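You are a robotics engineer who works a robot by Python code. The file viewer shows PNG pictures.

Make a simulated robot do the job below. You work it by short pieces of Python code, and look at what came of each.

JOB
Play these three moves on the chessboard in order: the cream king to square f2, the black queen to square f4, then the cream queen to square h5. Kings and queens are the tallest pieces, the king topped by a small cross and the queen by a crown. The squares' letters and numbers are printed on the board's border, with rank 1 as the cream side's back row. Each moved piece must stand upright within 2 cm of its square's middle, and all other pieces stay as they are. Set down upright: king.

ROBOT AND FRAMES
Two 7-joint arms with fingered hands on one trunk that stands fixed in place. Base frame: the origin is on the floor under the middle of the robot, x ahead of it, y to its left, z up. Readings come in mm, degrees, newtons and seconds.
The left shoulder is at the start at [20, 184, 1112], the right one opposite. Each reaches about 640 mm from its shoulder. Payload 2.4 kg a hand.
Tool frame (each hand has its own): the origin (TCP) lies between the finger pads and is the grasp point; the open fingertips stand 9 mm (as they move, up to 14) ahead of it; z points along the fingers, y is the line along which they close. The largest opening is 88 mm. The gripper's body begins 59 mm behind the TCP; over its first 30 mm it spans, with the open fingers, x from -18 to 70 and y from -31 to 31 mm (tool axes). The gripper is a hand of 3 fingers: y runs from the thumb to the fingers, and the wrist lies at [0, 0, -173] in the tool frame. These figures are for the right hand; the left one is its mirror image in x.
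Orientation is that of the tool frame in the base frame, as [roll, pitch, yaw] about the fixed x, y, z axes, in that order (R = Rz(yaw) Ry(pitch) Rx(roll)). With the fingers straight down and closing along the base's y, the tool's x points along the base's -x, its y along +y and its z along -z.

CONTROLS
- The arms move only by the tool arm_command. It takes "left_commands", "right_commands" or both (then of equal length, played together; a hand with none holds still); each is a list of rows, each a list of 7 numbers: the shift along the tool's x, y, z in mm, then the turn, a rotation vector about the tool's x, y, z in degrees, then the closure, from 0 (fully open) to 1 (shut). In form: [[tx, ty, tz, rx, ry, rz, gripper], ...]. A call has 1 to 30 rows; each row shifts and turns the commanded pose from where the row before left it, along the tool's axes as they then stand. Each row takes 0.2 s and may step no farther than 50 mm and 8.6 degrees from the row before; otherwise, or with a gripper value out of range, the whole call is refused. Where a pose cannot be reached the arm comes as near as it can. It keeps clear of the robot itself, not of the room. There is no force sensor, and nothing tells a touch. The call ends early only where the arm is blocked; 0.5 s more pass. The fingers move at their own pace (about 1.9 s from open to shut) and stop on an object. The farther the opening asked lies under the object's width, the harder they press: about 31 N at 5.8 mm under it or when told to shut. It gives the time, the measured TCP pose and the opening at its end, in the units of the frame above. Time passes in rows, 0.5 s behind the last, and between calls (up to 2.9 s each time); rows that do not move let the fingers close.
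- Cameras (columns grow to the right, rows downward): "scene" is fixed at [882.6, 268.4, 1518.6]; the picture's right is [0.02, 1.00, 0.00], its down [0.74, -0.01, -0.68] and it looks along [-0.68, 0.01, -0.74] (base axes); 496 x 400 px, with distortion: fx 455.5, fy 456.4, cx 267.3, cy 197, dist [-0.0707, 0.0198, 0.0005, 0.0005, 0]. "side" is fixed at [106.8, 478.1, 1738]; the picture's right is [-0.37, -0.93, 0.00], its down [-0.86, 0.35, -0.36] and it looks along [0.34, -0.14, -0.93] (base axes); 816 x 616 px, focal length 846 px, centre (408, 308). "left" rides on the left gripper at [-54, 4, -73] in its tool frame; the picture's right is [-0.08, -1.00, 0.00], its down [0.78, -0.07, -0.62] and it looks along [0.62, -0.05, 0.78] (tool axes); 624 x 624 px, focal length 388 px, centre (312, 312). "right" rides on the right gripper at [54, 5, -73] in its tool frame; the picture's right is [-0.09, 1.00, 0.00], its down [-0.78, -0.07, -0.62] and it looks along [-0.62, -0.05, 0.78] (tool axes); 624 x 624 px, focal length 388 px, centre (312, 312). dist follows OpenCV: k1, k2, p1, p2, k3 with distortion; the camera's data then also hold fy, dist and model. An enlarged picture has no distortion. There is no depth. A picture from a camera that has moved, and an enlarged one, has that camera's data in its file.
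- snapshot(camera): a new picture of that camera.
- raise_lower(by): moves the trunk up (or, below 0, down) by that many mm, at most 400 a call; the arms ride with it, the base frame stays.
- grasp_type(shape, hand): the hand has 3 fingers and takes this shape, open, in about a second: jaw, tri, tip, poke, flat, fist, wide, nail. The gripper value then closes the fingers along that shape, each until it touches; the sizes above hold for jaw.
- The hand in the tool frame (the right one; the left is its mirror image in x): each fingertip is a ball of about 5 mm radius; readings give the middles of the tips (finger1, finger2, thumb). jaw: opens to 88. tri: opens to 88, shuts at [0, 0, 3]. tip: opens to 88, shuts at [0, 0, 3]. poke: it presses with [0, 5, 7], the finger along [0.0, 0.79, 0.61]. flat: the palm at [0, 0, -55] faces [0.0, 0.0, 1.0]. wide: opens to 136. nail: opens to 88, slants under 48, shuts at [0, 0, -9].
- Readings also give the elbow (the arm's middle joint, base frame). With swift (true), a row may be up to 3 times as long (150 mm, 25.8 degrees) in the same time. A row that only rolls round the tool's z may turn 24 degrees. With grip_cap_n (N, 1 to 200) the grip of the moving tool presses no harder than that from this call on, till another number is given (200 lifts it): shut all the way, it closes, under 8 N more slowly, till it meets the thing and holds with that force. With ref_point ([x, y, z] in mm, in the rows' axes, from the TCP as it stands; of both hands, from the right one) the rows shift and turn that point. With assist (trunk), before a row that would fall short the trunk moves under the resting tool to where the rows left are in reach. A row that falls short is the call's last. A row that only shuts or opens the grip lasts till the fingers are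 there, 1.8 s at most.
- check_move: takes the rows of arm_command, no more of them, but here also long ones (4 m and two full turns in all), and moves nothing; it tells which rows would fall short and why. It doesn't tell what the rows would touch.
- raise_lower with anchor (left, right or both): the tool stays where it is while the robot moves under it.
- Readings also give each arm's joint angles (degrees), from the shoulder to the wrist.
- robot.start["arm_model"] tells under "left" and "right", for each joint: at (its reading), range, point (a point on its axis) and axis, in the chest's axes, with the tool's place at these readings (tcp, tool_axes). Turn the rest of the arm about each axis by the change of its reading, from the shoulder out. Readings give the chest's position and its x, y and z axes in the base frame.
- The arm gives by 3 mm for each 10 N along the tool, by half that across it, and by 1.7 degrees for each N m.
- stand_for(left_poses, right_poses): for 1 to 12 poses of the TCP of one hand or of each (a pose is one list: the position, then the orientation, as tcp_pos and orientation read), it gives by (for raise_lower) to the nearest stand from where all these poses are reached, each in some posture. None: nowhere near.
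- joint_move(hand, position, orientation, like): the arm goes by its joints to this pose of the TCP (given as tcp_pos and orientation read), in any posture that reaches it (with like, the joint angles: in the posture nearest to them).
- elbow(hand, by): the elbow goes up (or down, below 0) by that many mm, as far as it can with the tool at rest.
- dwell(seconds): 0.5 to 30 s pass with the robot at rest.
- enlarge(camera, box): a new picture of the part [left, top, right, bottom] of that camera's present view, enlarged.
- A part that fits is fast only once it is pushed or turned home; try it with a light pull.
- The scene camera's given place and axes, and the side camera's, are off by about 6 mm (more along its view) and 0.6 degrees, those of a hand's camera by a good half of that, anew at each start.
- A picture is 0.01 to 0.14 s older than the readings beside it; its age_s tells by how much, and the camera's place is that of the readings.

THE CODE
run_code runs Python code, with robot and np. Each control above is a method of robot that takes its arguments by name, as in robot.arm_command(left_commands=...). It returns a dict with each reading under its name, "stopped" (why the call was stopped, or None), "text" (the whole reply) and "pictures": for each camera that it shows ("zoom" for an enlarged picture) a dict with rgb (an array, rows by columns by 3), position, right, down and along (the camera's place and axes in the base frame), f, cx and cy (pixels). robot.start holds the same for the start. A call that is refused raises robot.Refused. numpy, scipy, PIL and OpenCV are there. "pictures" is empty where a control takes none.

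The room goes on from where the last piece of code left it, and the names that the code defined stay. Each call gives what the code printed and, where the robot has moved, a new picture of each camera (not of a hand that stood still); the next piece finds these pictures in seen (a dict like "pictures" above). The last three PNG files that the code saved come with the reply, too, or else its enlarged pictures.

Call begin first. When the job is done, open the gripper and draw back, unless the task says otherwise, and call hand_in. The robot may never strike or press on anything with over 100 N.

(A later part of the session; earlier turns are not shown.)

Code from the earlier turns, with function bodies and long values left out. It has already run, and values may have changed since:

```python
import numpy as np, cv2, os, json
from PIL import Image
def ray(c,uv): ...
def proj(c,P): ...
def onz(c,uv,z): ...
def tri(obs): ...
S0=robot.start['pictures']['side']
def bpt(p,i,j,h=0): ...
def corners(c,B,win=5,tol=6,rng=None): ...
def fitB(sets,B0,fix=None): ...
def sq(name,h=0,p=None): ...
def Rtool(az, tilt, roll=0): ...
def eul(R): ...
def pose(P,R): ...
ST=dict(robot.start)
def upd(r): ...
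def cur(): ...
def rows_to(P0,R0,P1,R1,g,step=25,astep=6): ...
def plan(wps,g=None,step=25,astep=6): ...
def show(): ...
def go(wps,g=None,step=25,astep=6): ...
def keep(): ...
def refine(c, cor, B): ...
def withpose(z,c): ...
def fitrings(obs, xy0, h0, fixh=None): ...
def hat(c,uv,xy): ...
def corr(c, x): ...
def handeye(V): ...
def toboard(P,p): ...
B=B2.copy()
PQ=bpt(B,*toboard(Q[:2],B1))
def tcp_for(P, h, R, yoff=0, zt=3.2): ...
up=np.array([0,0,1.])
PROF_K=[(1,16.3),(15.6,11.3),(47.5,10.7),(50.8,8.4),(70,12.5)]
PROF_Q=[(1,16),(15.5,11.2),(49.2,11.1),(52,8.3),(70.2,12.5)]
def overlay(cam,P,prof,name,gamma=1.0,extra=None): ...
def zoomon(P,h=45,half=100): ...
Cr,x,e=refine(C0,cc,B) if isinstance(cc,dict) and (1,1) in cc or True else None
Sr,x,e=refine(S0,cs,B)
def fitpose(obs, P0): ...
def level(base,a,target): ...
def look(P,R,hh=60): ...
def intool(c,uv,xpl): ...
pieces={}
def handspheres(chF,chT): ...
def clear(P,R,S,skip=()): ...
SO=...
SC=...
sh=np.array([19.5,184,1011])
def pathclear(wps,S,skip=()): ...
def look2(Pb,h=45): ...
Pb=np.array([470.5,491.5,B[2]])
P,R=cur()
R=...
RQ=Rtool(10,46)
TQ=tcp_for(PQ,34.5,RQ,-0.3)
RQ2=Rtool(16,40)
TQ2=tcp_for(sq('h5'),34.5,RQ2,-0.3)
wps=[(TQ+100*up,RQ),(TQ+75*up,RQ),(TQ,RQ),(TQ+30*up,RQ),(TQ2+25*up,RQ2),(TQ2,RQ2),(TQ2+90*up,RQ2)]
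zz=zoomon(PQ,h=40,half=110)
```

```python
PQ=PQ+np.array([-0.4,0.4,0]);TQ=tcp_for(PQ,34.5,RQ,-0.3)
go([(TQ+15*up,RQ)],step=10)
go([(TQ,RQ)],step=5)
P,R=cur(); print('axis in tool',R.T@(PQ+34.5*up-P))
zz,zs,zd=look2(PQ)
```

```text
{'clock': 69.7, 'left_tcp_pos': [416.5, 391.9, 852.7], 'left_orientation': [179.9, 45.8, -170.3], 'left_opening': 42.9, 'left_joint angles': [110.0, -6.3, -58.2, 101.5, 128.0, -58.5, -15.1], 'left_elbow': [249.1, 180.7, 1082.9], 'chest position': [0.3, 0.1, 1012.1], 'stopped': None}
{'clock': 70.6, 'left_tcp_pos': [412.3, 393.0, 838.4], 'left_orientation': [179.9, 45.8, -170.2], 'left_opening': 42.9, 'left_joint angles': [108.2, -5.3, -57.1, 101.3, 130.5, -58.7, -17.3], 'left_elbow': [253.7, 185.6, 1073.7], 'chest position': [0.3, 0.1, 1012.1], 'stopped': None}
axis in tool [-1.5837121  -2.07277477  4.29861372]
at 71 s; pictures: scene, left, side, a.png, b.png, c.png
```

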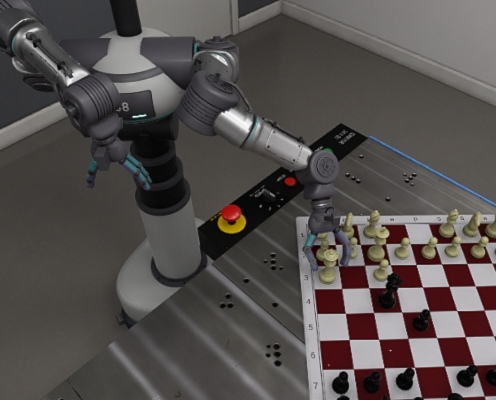

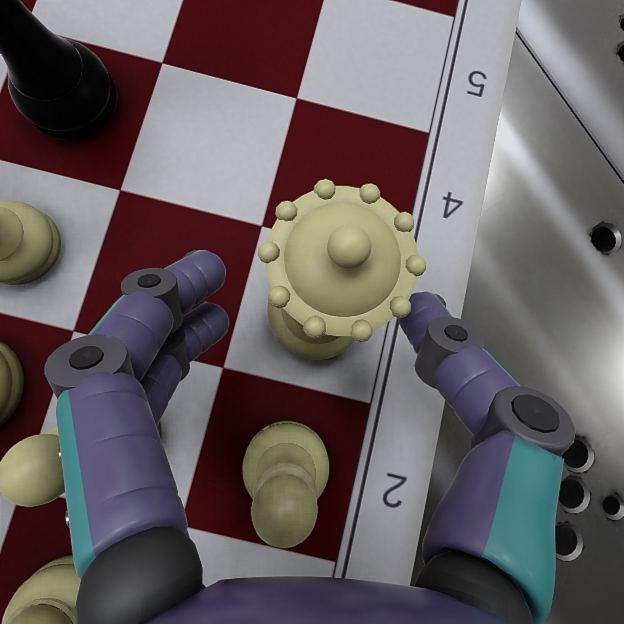

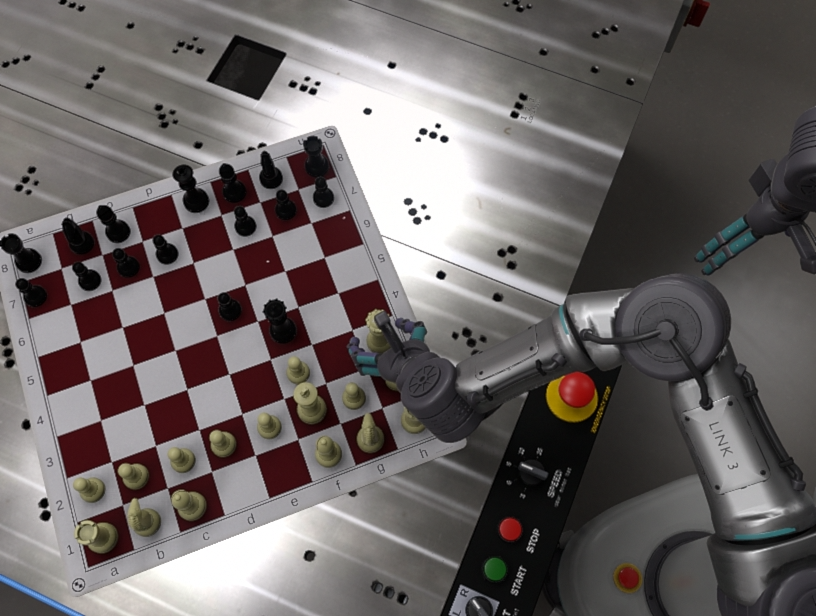

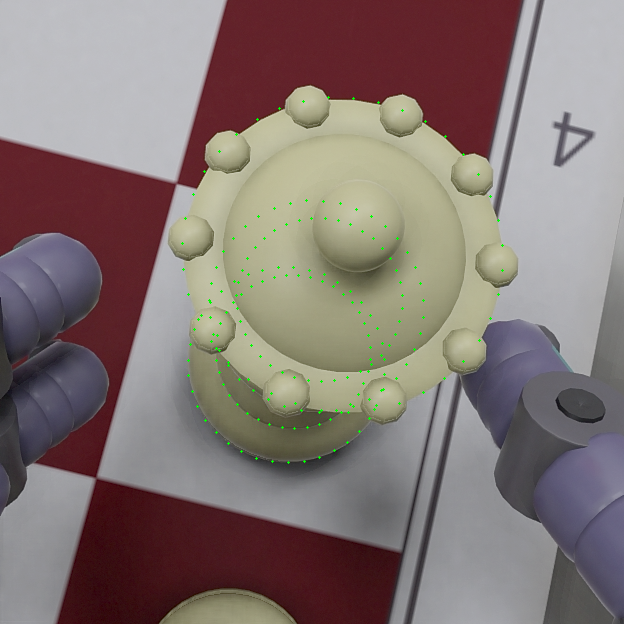

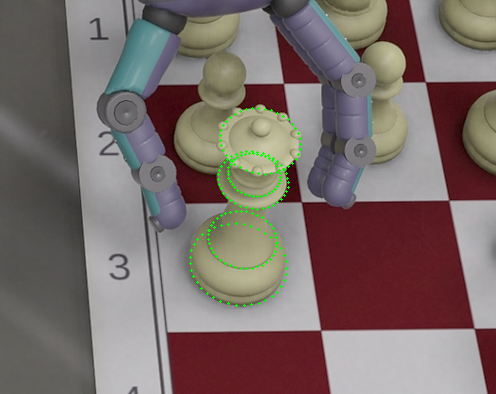

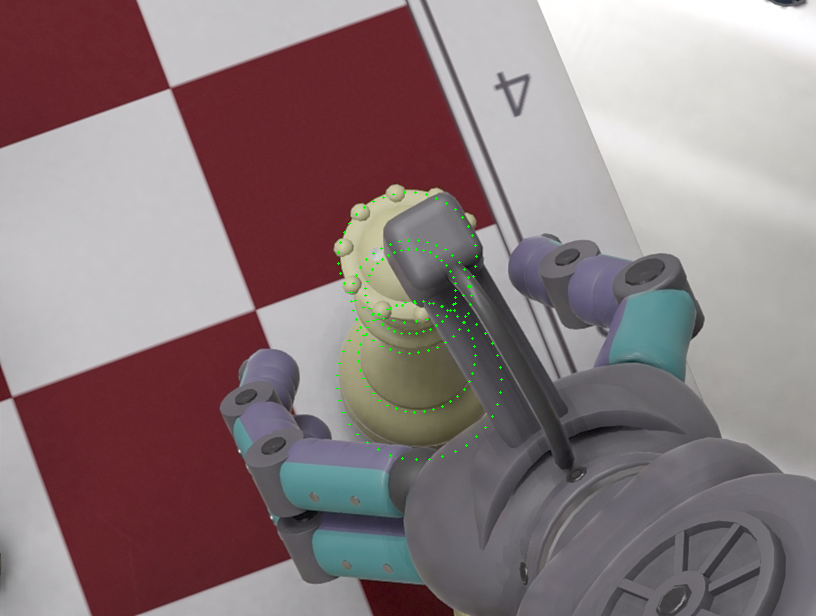

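```python
upd(robot.arm_command(left_commands=[[-1.5,-1.6,1.1,0,0,0,0.5],[0,0,0,0,0,0,0.72]],grip_cap_n=10));show();print(ST['left_fingertips'])
P,R=cur(); print('axis in tool',R.T@(PQ+34.5*up-P))
GR=1.0
r=upd(robot.arm_command(left_commands=[[0,0,0,0,0,0,1.0]]*4,grip_cap_n=2));show();print(ST['left_fingertips'])
zz,zs,zd=look2(PQ)
```

```text
{'clock': 72.0, 'left_tcp_pos': [414.7, 391.7, 838.8], 'left_orientation': [179.9, 45.8, -170.3], 'left_opening': 24.2, 'left_joint angles': [108.2, -5.6, -57.0, 101.0, 130.3, -58.3, -16.9], 'left_elbow': [252.7, 184.0, 1075.8], 'chest position': [0.3, 0.1, 1012.1], 'stopped': None}
[[-7.4, 17.5, 4.2], [7.4, 17.0, 3.8], [0.4, -18.2, 1.8]]
axis in tool [ 0.19711456 -0.37748024  3.04405859]
{'clock': 73.5, 'left_tcp_pos': [414.6, 391.6, 838.8], 'left_orientation': [179.9, 45.8, -170.3], 'left_opening': 8.9, 'left_joint angles': [108.2, -5.6, -57.0, 101.0, 130.3, -58.3, -16.9], 'left_elbow': [252.7, 184.0, 1075.8], 'chest position': [0.3, 0.1, 1012.1], 'stopped': None}
[[-8.2, 11.2, 4.3], [8.1, 10.7, 2.7], [0.2, -11.5, 3.1]]
at 74 s; pictures: scene, left, side, a.png, b.png, c.png
```

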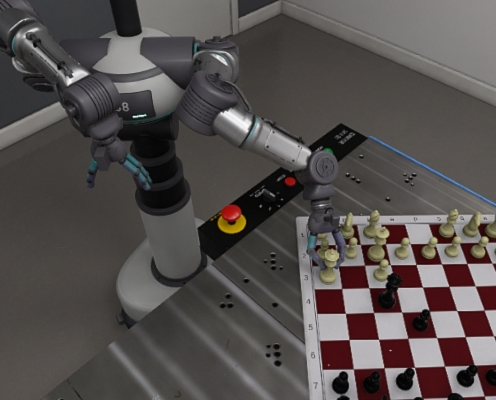

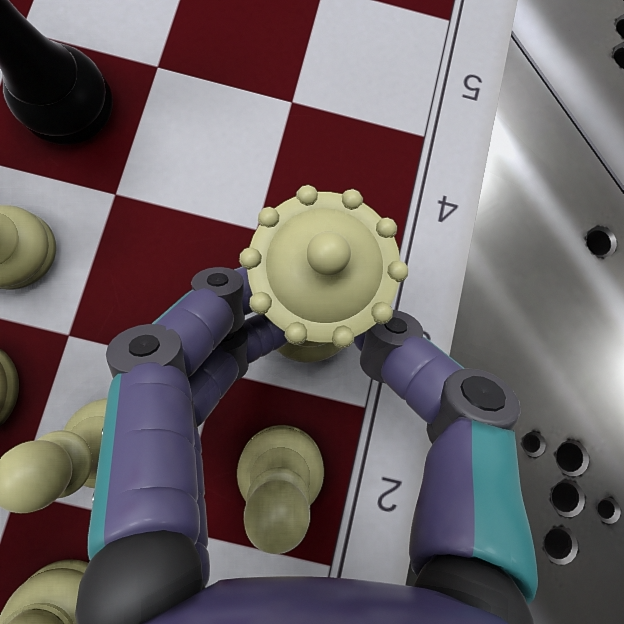

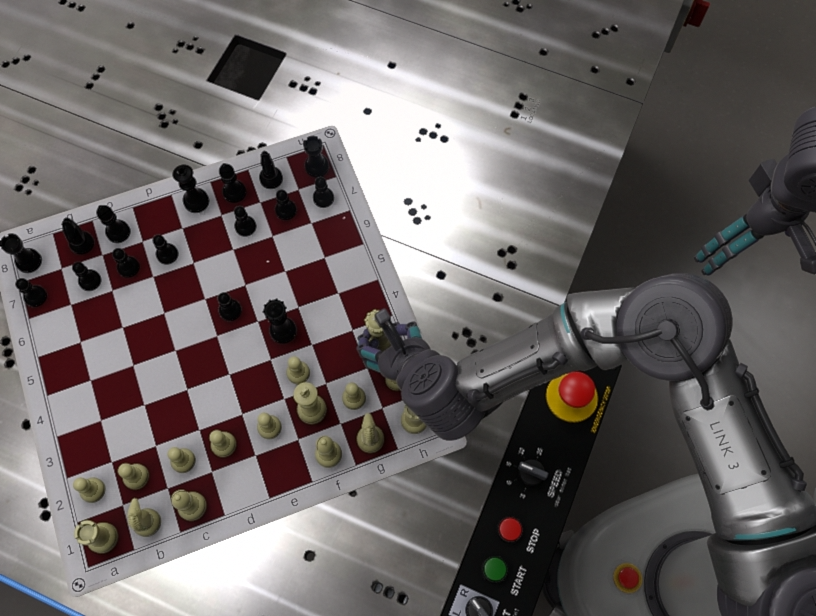

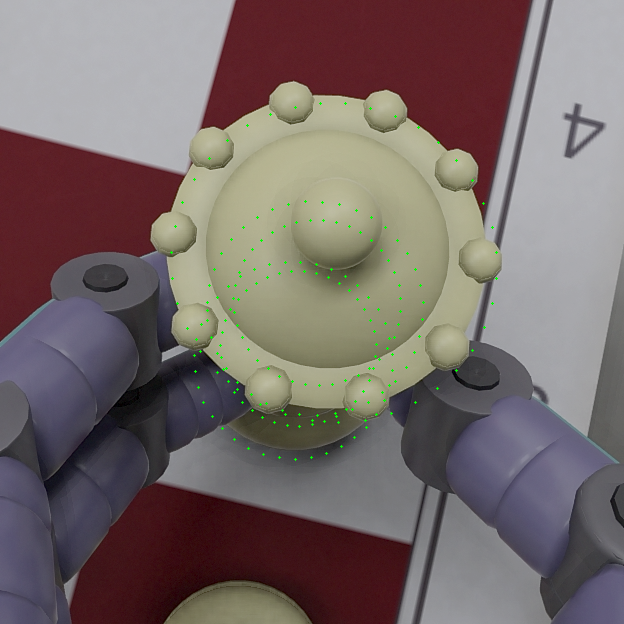

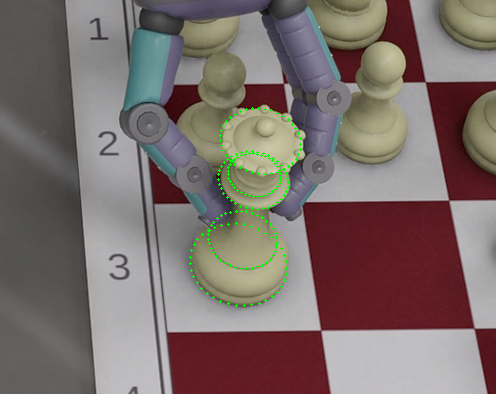

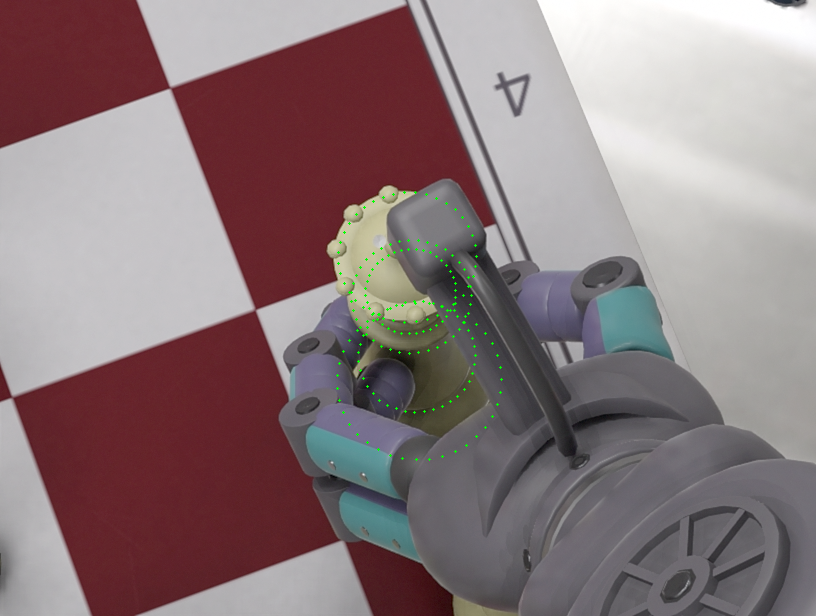

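```python
PG,RG=cur()
r=upd(robot.arm_command(left_commands=plan([(PG+30*up,RQ)],step=8),grip_cap_n=1.5));show()
P,R=cur()
zz,zs,zd=look2(PQ+(P-PG));print(ST['left_fingertips'])
```

```text
{'clock': 74.7, 'left_tcp_pos': [415.1, 390.6, 868.5], 'left_orientation': [-179.9, 46.5, -169.6], 'left_opening': 8.9, 'left_joint angles': [112.5, -7.5, -59.6, 102.8, 125.9, -58.8, -13.1], 'left_elbow': [244.9, 174.7, 1090.6], 'chest position': [0.2, -0.5, 1010.9], 'stopped': None}
[[-8.2, 11.2, 4.3], [7.7, 9.2, 3.3], [0.2, -11.5, 3.1]]
at 75 s; pictures: scene, left, side, a.png, b.png, c.png
```

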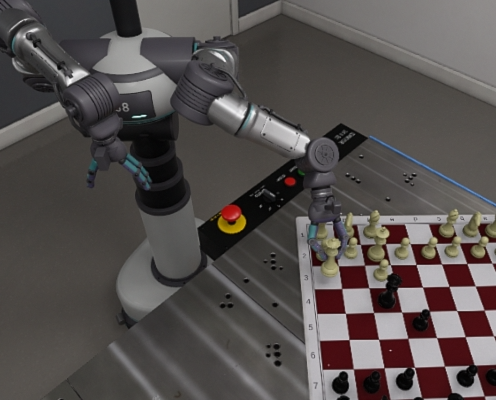

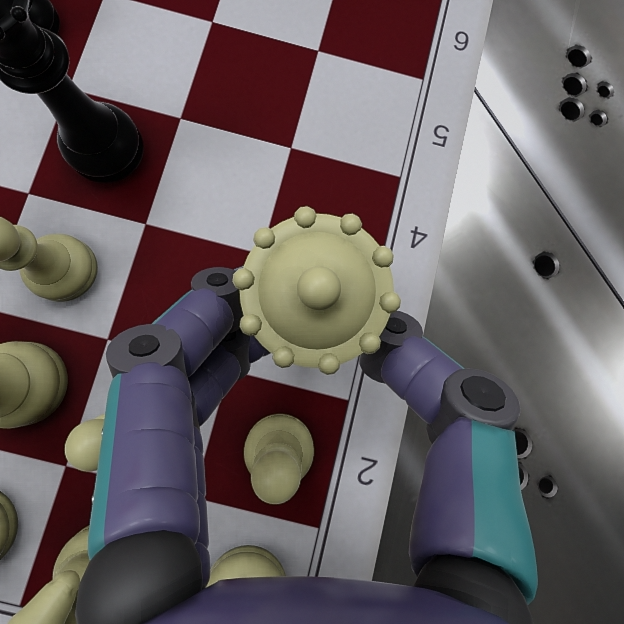

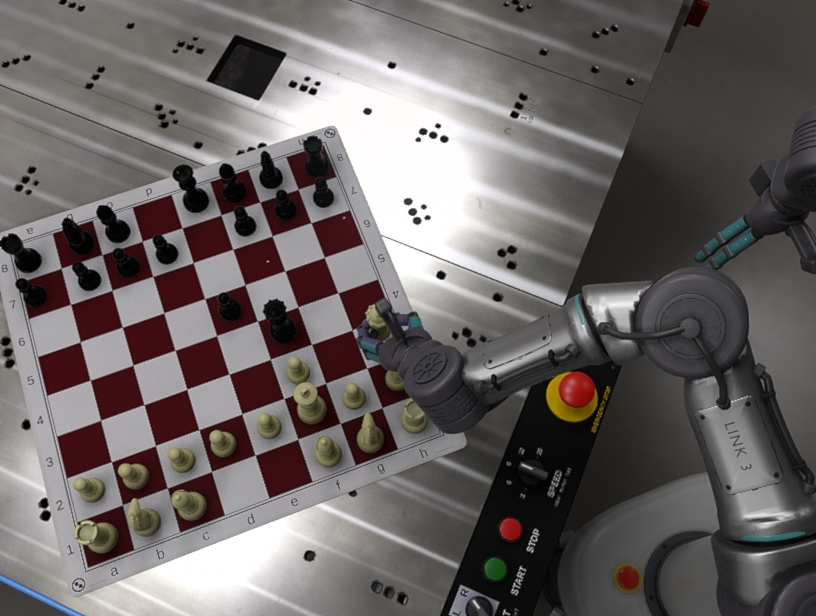

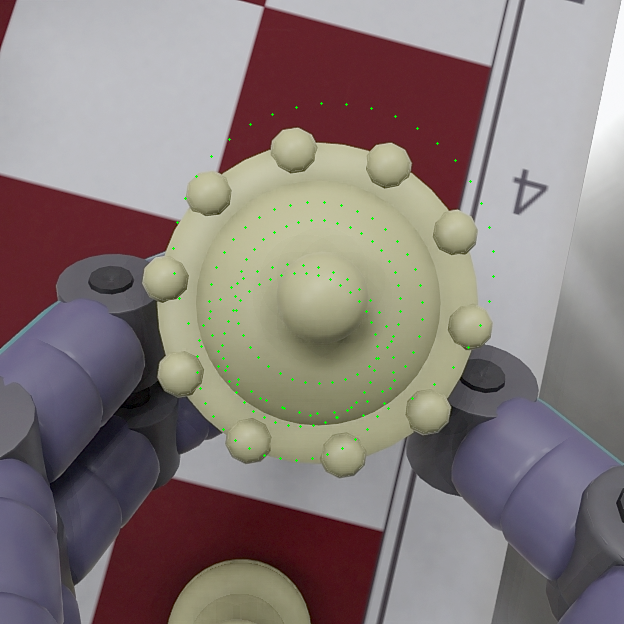

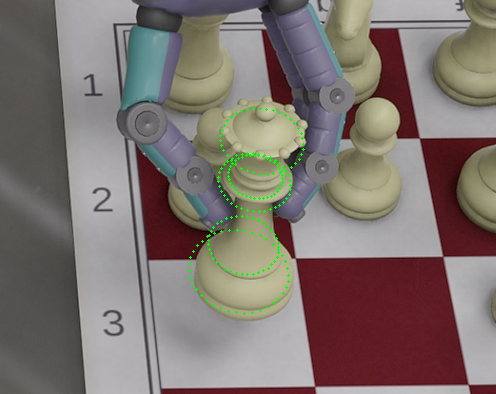

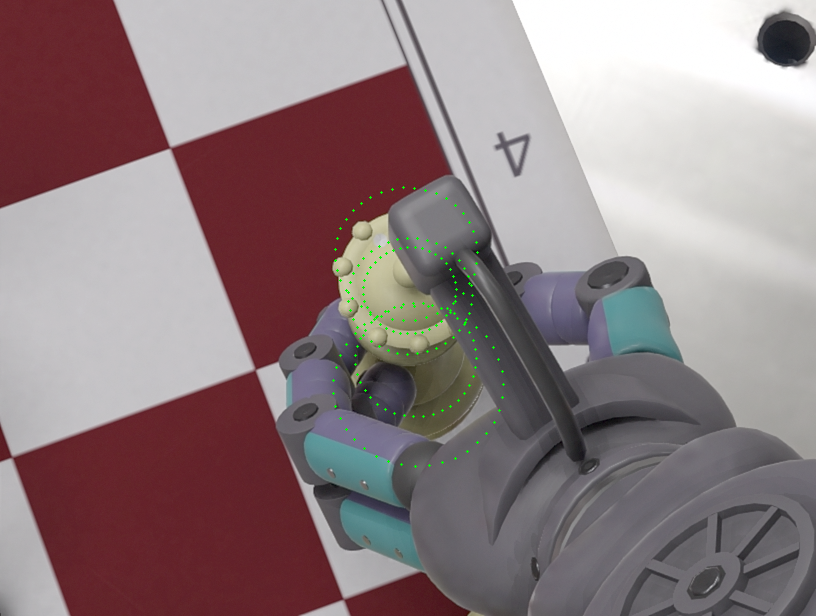

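```python
wps=[(TQ2+20*up,RQ2)]
print(pathclear(wps,SC,('h3',)))
r=upd(robot.arm_command(left_commands=plan(wps,step=15,astep=4)));show();print(ST['left_fingertips'])
P,R=cur()
Pb=sq('h5')+(P-TQ2);print(Pb)
zz,zs,zd=look2(Pb)
```

```text
[(28.1, 'h2')]
{'clock': 76.6, 'left_tcp_pos': [514.6, 390.6, 858.4], 'left_orientation': [179.6, 39.8, -163.9], 'left_opening': 8.9, 'left_joint angles': [102.2, -0.2, -60.2, 59.4, 96.3, -42.5, 35.7], 'left_elbow': [255.1, 205.4, 1048.0], 'chest position': [0.2, -0.5, 1010.9], 'stopped': None}
[[-8.2, 11.2, 4.3], [7.7, 9.2, 3.3], [0.2, -11.5, 3.1]]
[516.65992995 390.87858558 821.44865778]
at 77 s; pictures: scene, left, side, a.png, b.png, c.png
```

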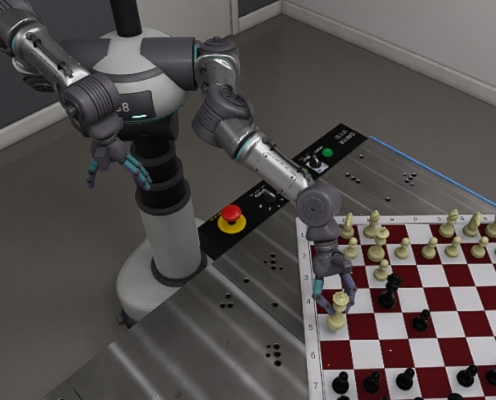

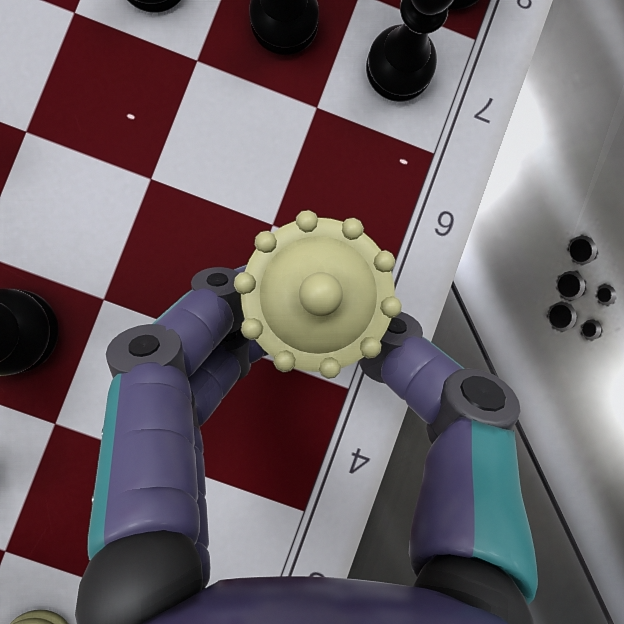

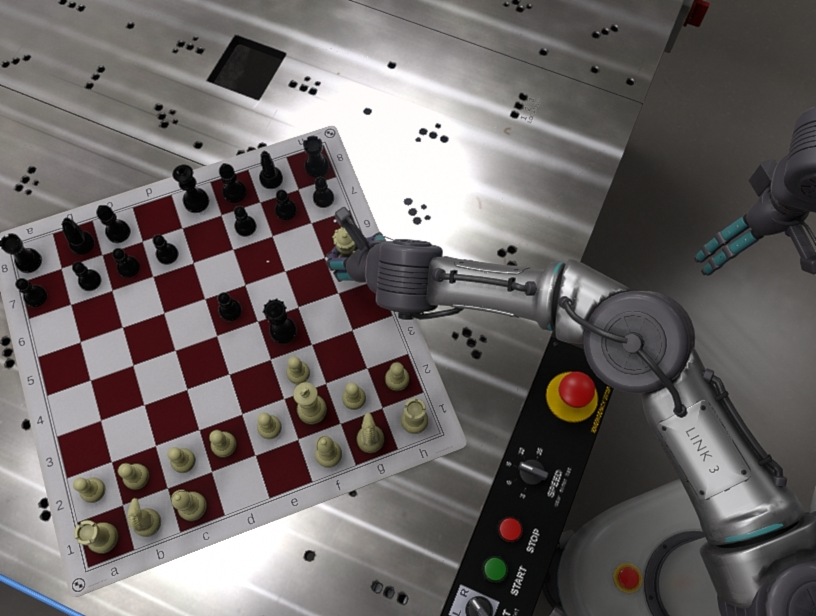

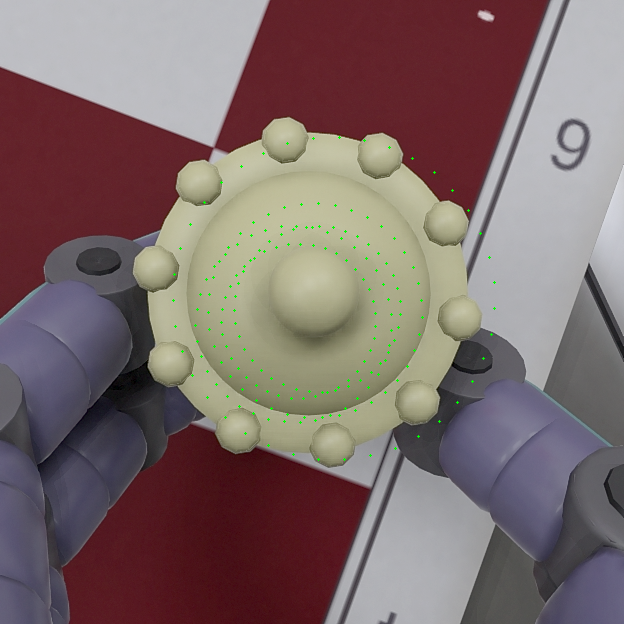

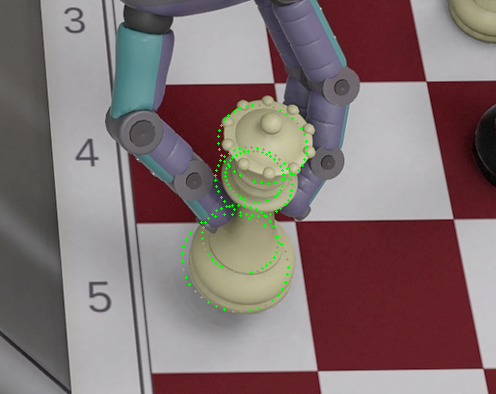

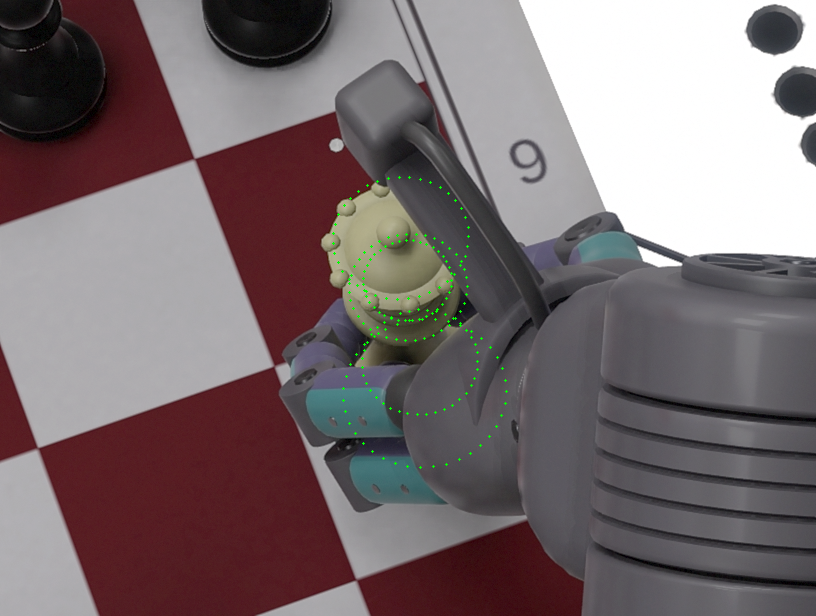

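```python
T=P+np.array([0.5,-1.5,-19.8])
rows=plan([(T+6*up,R)],step=7)+rows_to(T+6*up,R,T,R,GR,step=3)
r=upd(robot.arm_command(left_commands=rows));show();print(ST['left_fingertips'])
P,R=cur()
Pb=sq('h5')+(P-TQ2)+np.array([0,1.5,0]);print(Pb);Pb[2]=B[2]
zz,zs,zd=look2(Pb)
```

```text
{'clock': 77.6, 'left_tcp_pos': [514.8, 389.4, 839.4], 'left_orientation': [179.8, 40.0, -164.0], 'left_opening': 8.9, 'left_joint angles': [99.2, -0.5, -60.4, 59.1, 100.1, -41.5, 33.9], 'left_elbow': [258.5, 209.0, 1037.9], 'chest position': [0.2, -0.5, 1010.5], 'stopped': None}
[[-8.2, 11.2, 4.3], [7.7, 9.2, 3.3], [0.2, -11.5, 3.1]]
[516.85992995 391.17858558 802.44865778]
at 78 s; pictures: scene, left, side, a.png, b.png, c.png
```

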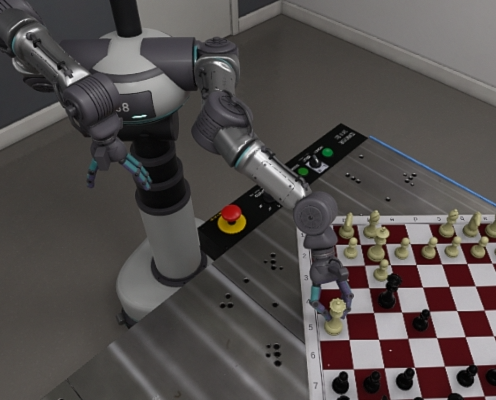

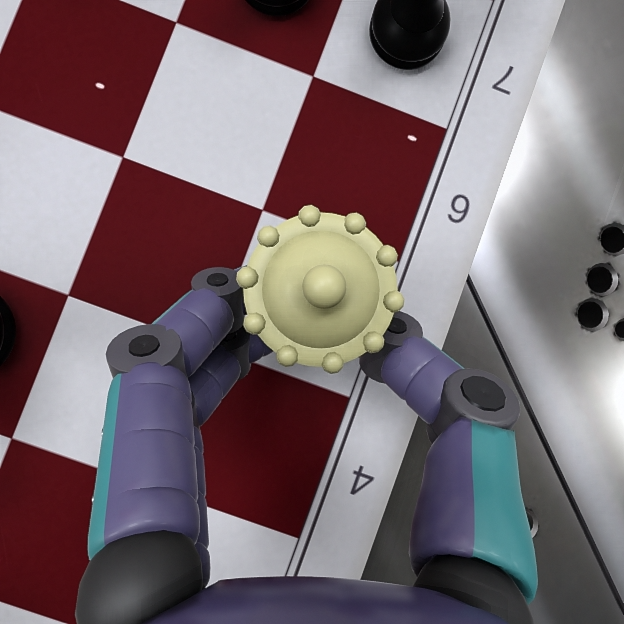

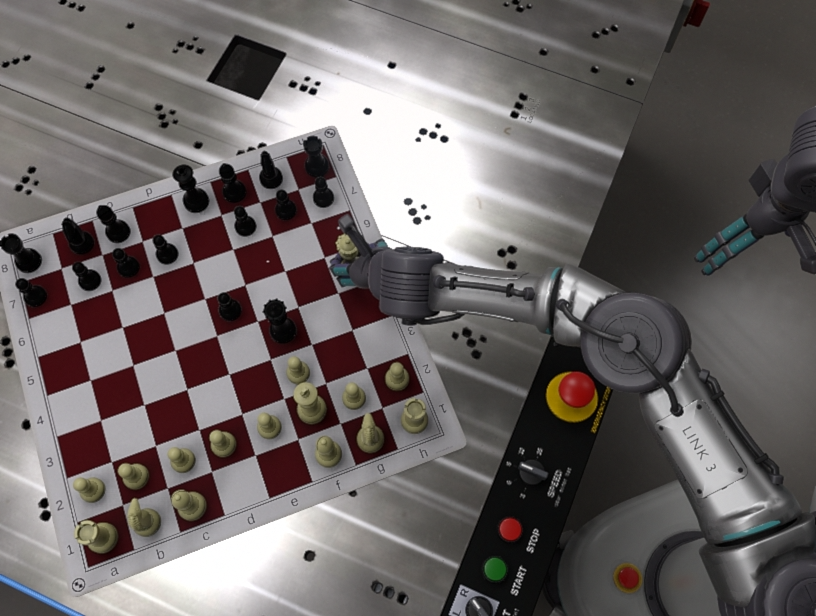

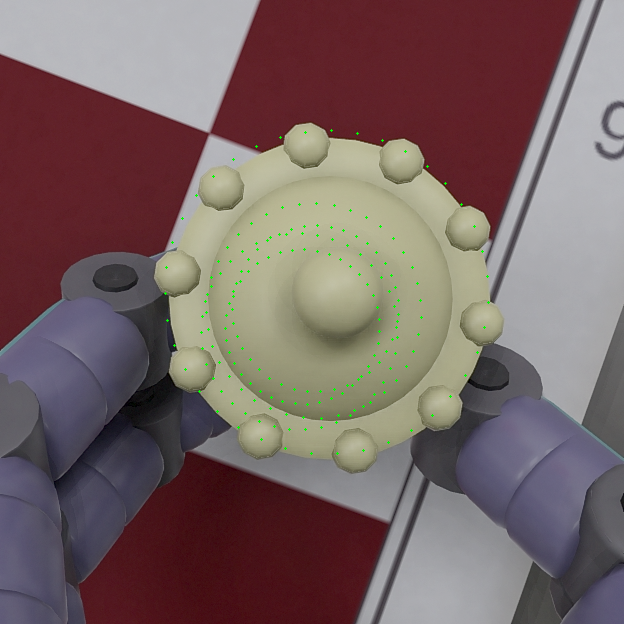

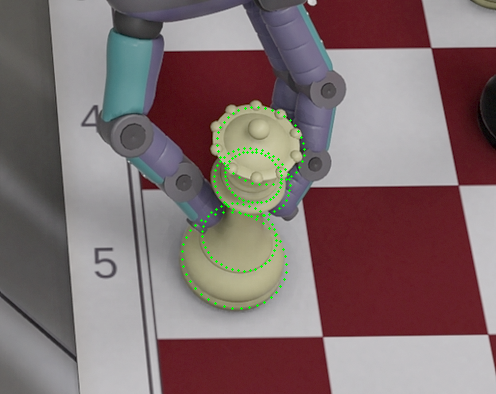

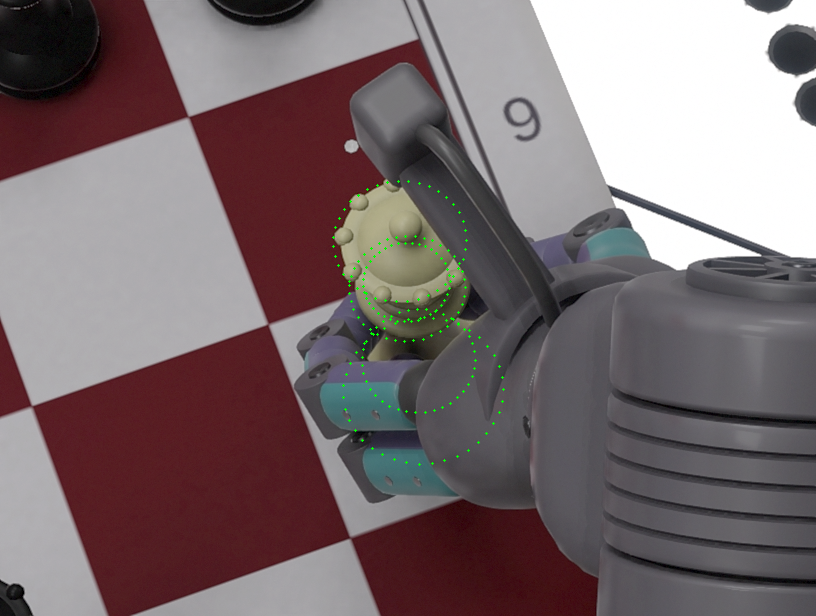

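```python
r=upd(robot.arm_command(left_commands=[[0,0,0,0,0,0,g] for g in (0.86,0.8,0.72,0.6,0.4)]));GR=0.4;show();print(ST['left_fingertips'])
zz,zs,zd=look2(sq('h5'))
```

```text
{'clock': 80.6, 'left_tcp_pos': [514.7, 389.5, 839.4], 'left_orientation': [179.8, 39.8, -163.9], 'left_opening': 52.8, 'left_joint angles': [99.2, -0.5, -60.4, 59.1, 100.1, -41.5, 34.0], 'left_elbow': [258.5, 209.0, 1037.9], 'chest position': [0.2, -0.5, 1010.5], 'stopped': None}
[[-8.7, 32.4, 3.5], [8.2, 32.4, 4.4], [0.5, -32.2, 3.9]]
at 81 s; pictures: scene, left, side, a.png, b.png, c.png
```

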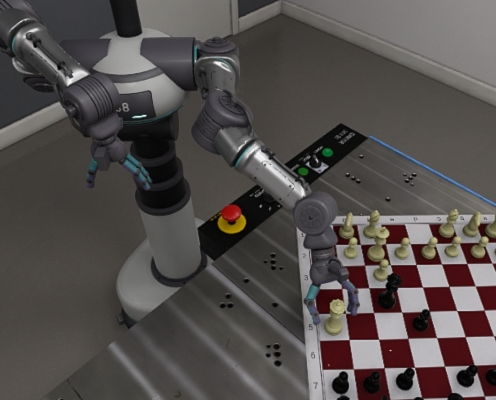

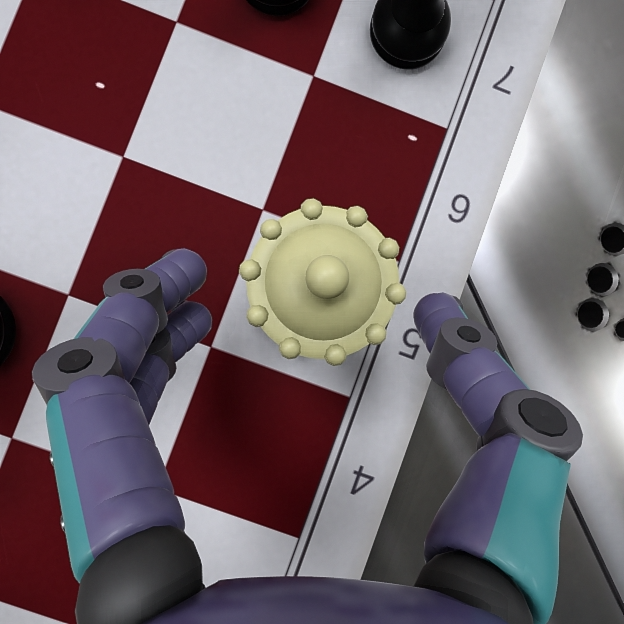

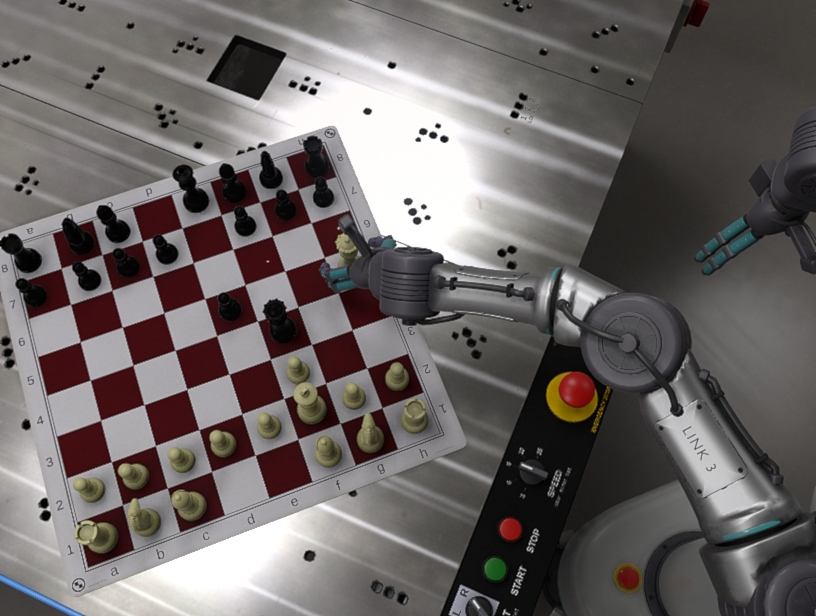

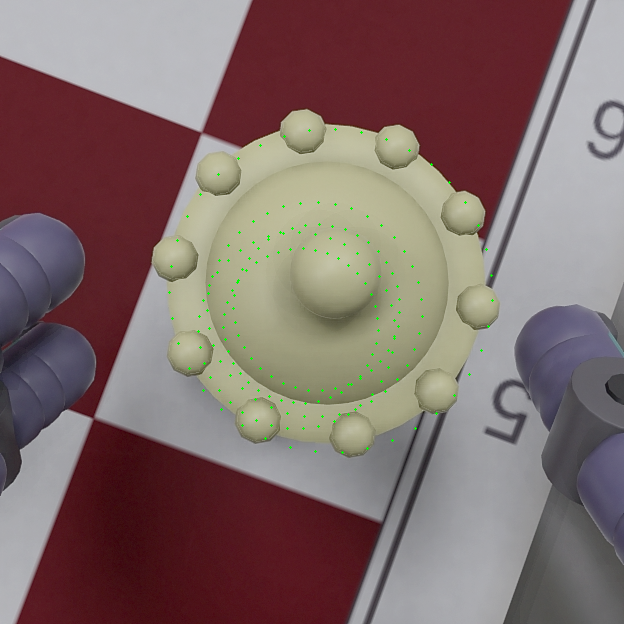

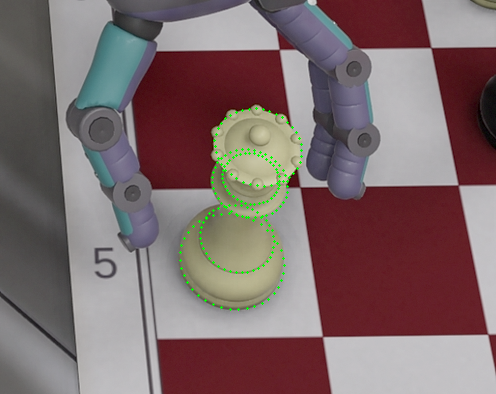

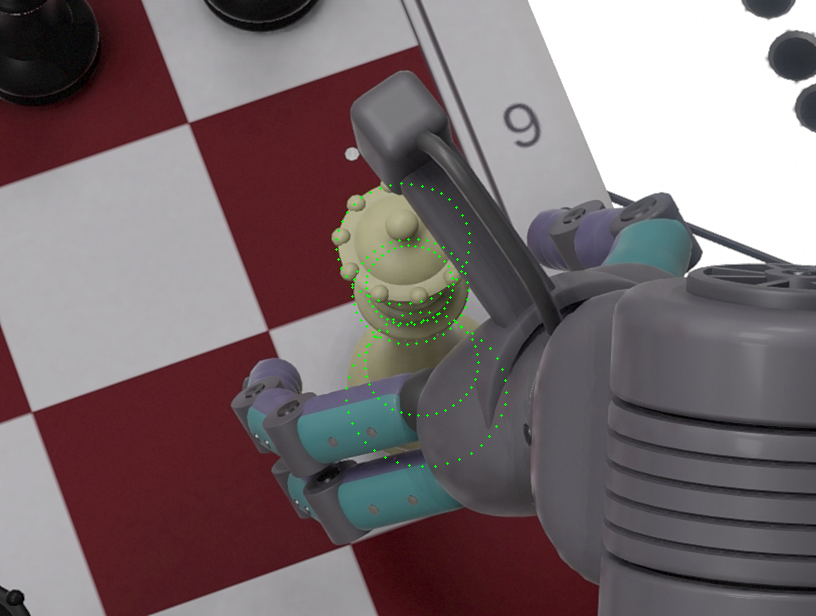

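```python
P,R=cur()
go([(P+100*up,R)],step=10)
upd(robot.raise_lower(by=100))
GR=0.0
wps=[(np.array([400,300,1060.]),Rtool(16,35))]
print(robot.check_move(left_commands=plan(wps))['text'])
go(wps)
upd(robot.dwell(seconds=3));show()
S1=robot.snapshot(camera='side')['pictures']['side']
d=np.abs(cv2.GaussianBlur(S1['rgb'],(3,3),0).astype(int)-cv2.GaussianBlur(S0['rgb'],(3,3),0).astype(int)).max(2)
Image.fromarray(np.clip(d*3,0,255).astype(np.uint8)).save('a.png')
zf1=withpose(robot.enlarge(camera='side',box=[190,200,480,470])['pictures']['zoom'],Sr)
zf2=withpose(robot.enlarge(camera='scene',box=[295,205,465,345])['pictures']['zoom'],Cr)
for z_,n in((zf1,'b.png'),(zf2,'c.png')):
    im=dict(z_)
    for s_,pr in(('f2',PROF_K),('f4',PROF_Q),('h5',PROF_Q)):
        overlay(im,sq(s_),[pr[0],pr[-1]],n); im['rgb']=np.array(Image.open(n))
```

```text
{'clock': 83.0, 'left_tcp_pos': [513.7, 389.2, 940.9], 'left_orientation': [179.7, 39.8, -163.9], 'left_opening': 53.3, 'left_joint angles': [110.9, -1.2, -66.0, 57.6, 86.7, -51.3, 45.0], 'left_elbow': [246.5, 200.8, 1090.8], 'chest position': [0.2, -0.5, 1010.5], 'stopped': None}
every row is in reach
left fingertips at the last pose, as now bent (base frame): [[399.0, 333.0, 1062.0], [387.0, 330.0, 1053.0], [410.0, 270.0, 1058.0]]
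{'clock': 86.5, 'left_tcp_pos': [398.2, 303.0, 1060.4], 'left_orientation': [180.0, 34.9, -164.2], 'left_opening': 86.1, 'left_joint angles': [139.9, -23.8, -49.5, 108.7, 82.8, -44.9, 26.7], 'left_elbow': [180.8, 105.5, 1271.8], 'chest position': [-0.3, -1.0, 1110.0], 'stopped': None}
{'clock': 89.5, 'left_tcp_pos': [398.5, 303.4, 1060.4], 'left_orientation': [-179.9, 34.9, -164.1], 'left_opening': 86.1, 'left_joint angles': [139.8, -23.7, -49.6, 108.6, 82.8, -45.0, 26.8], 'left_elbow': [180.8, 105.5, 1271.8], 'chest position': [-0.4, -0.9, 1110.0], 'stopped': None}
at 89 s; pictures: scene, right, left, side, a.png, b.png, c.png
```

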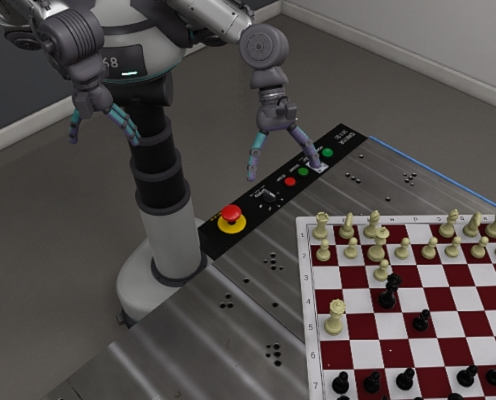

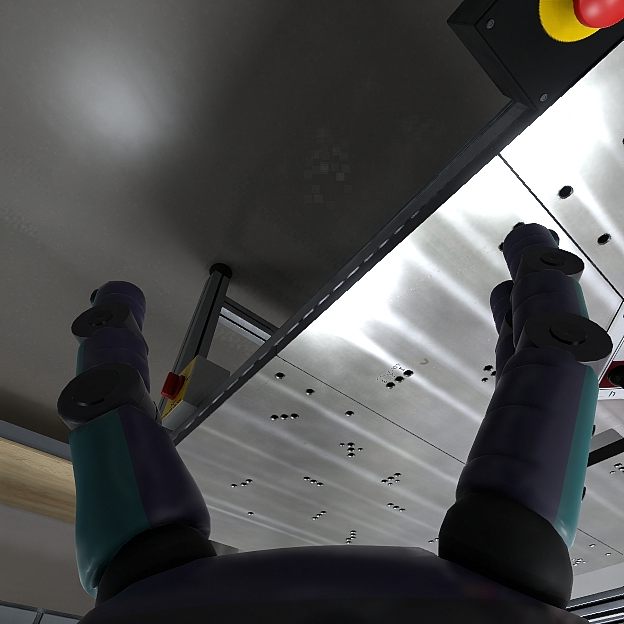

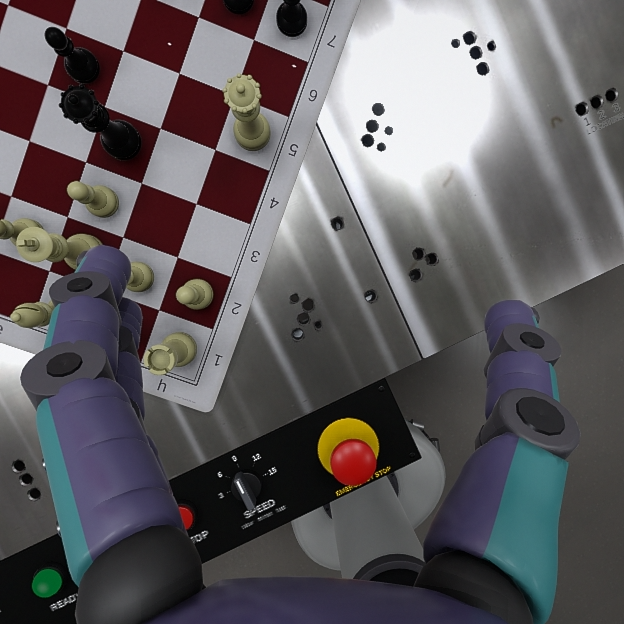

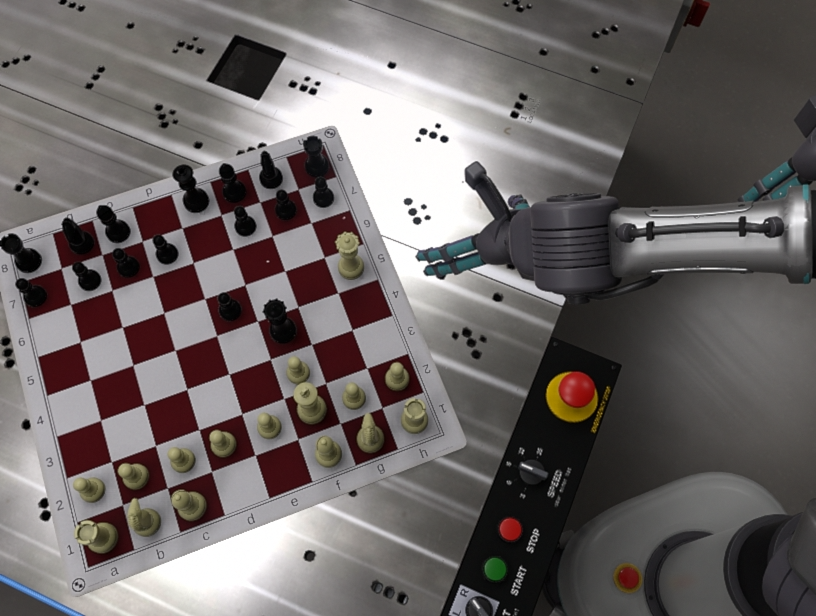

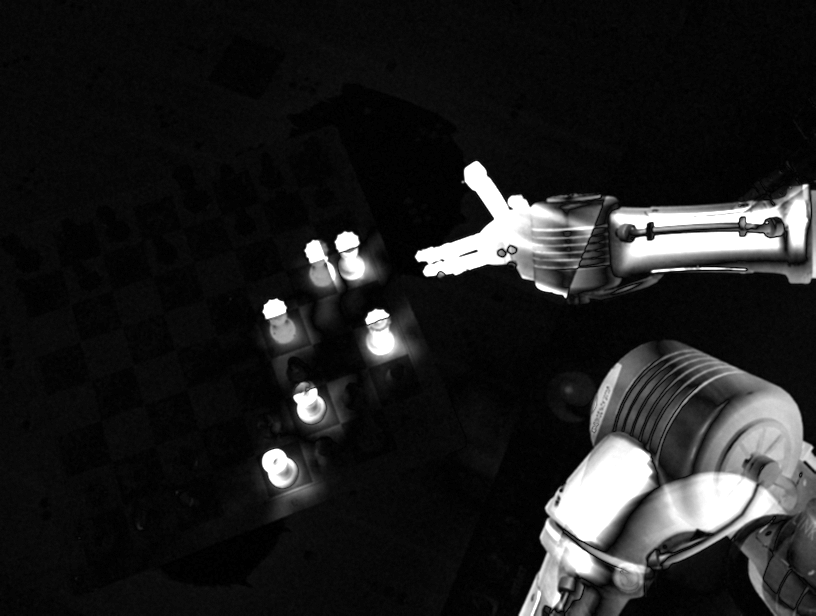

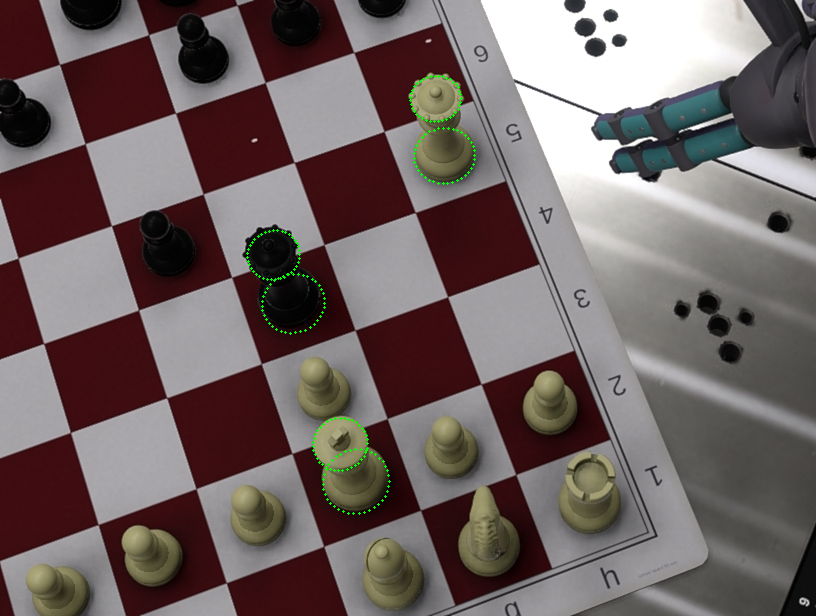

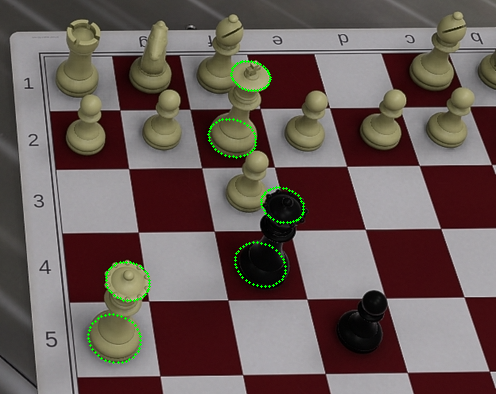

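Request:
hand_in()

```text
Handed in.
```

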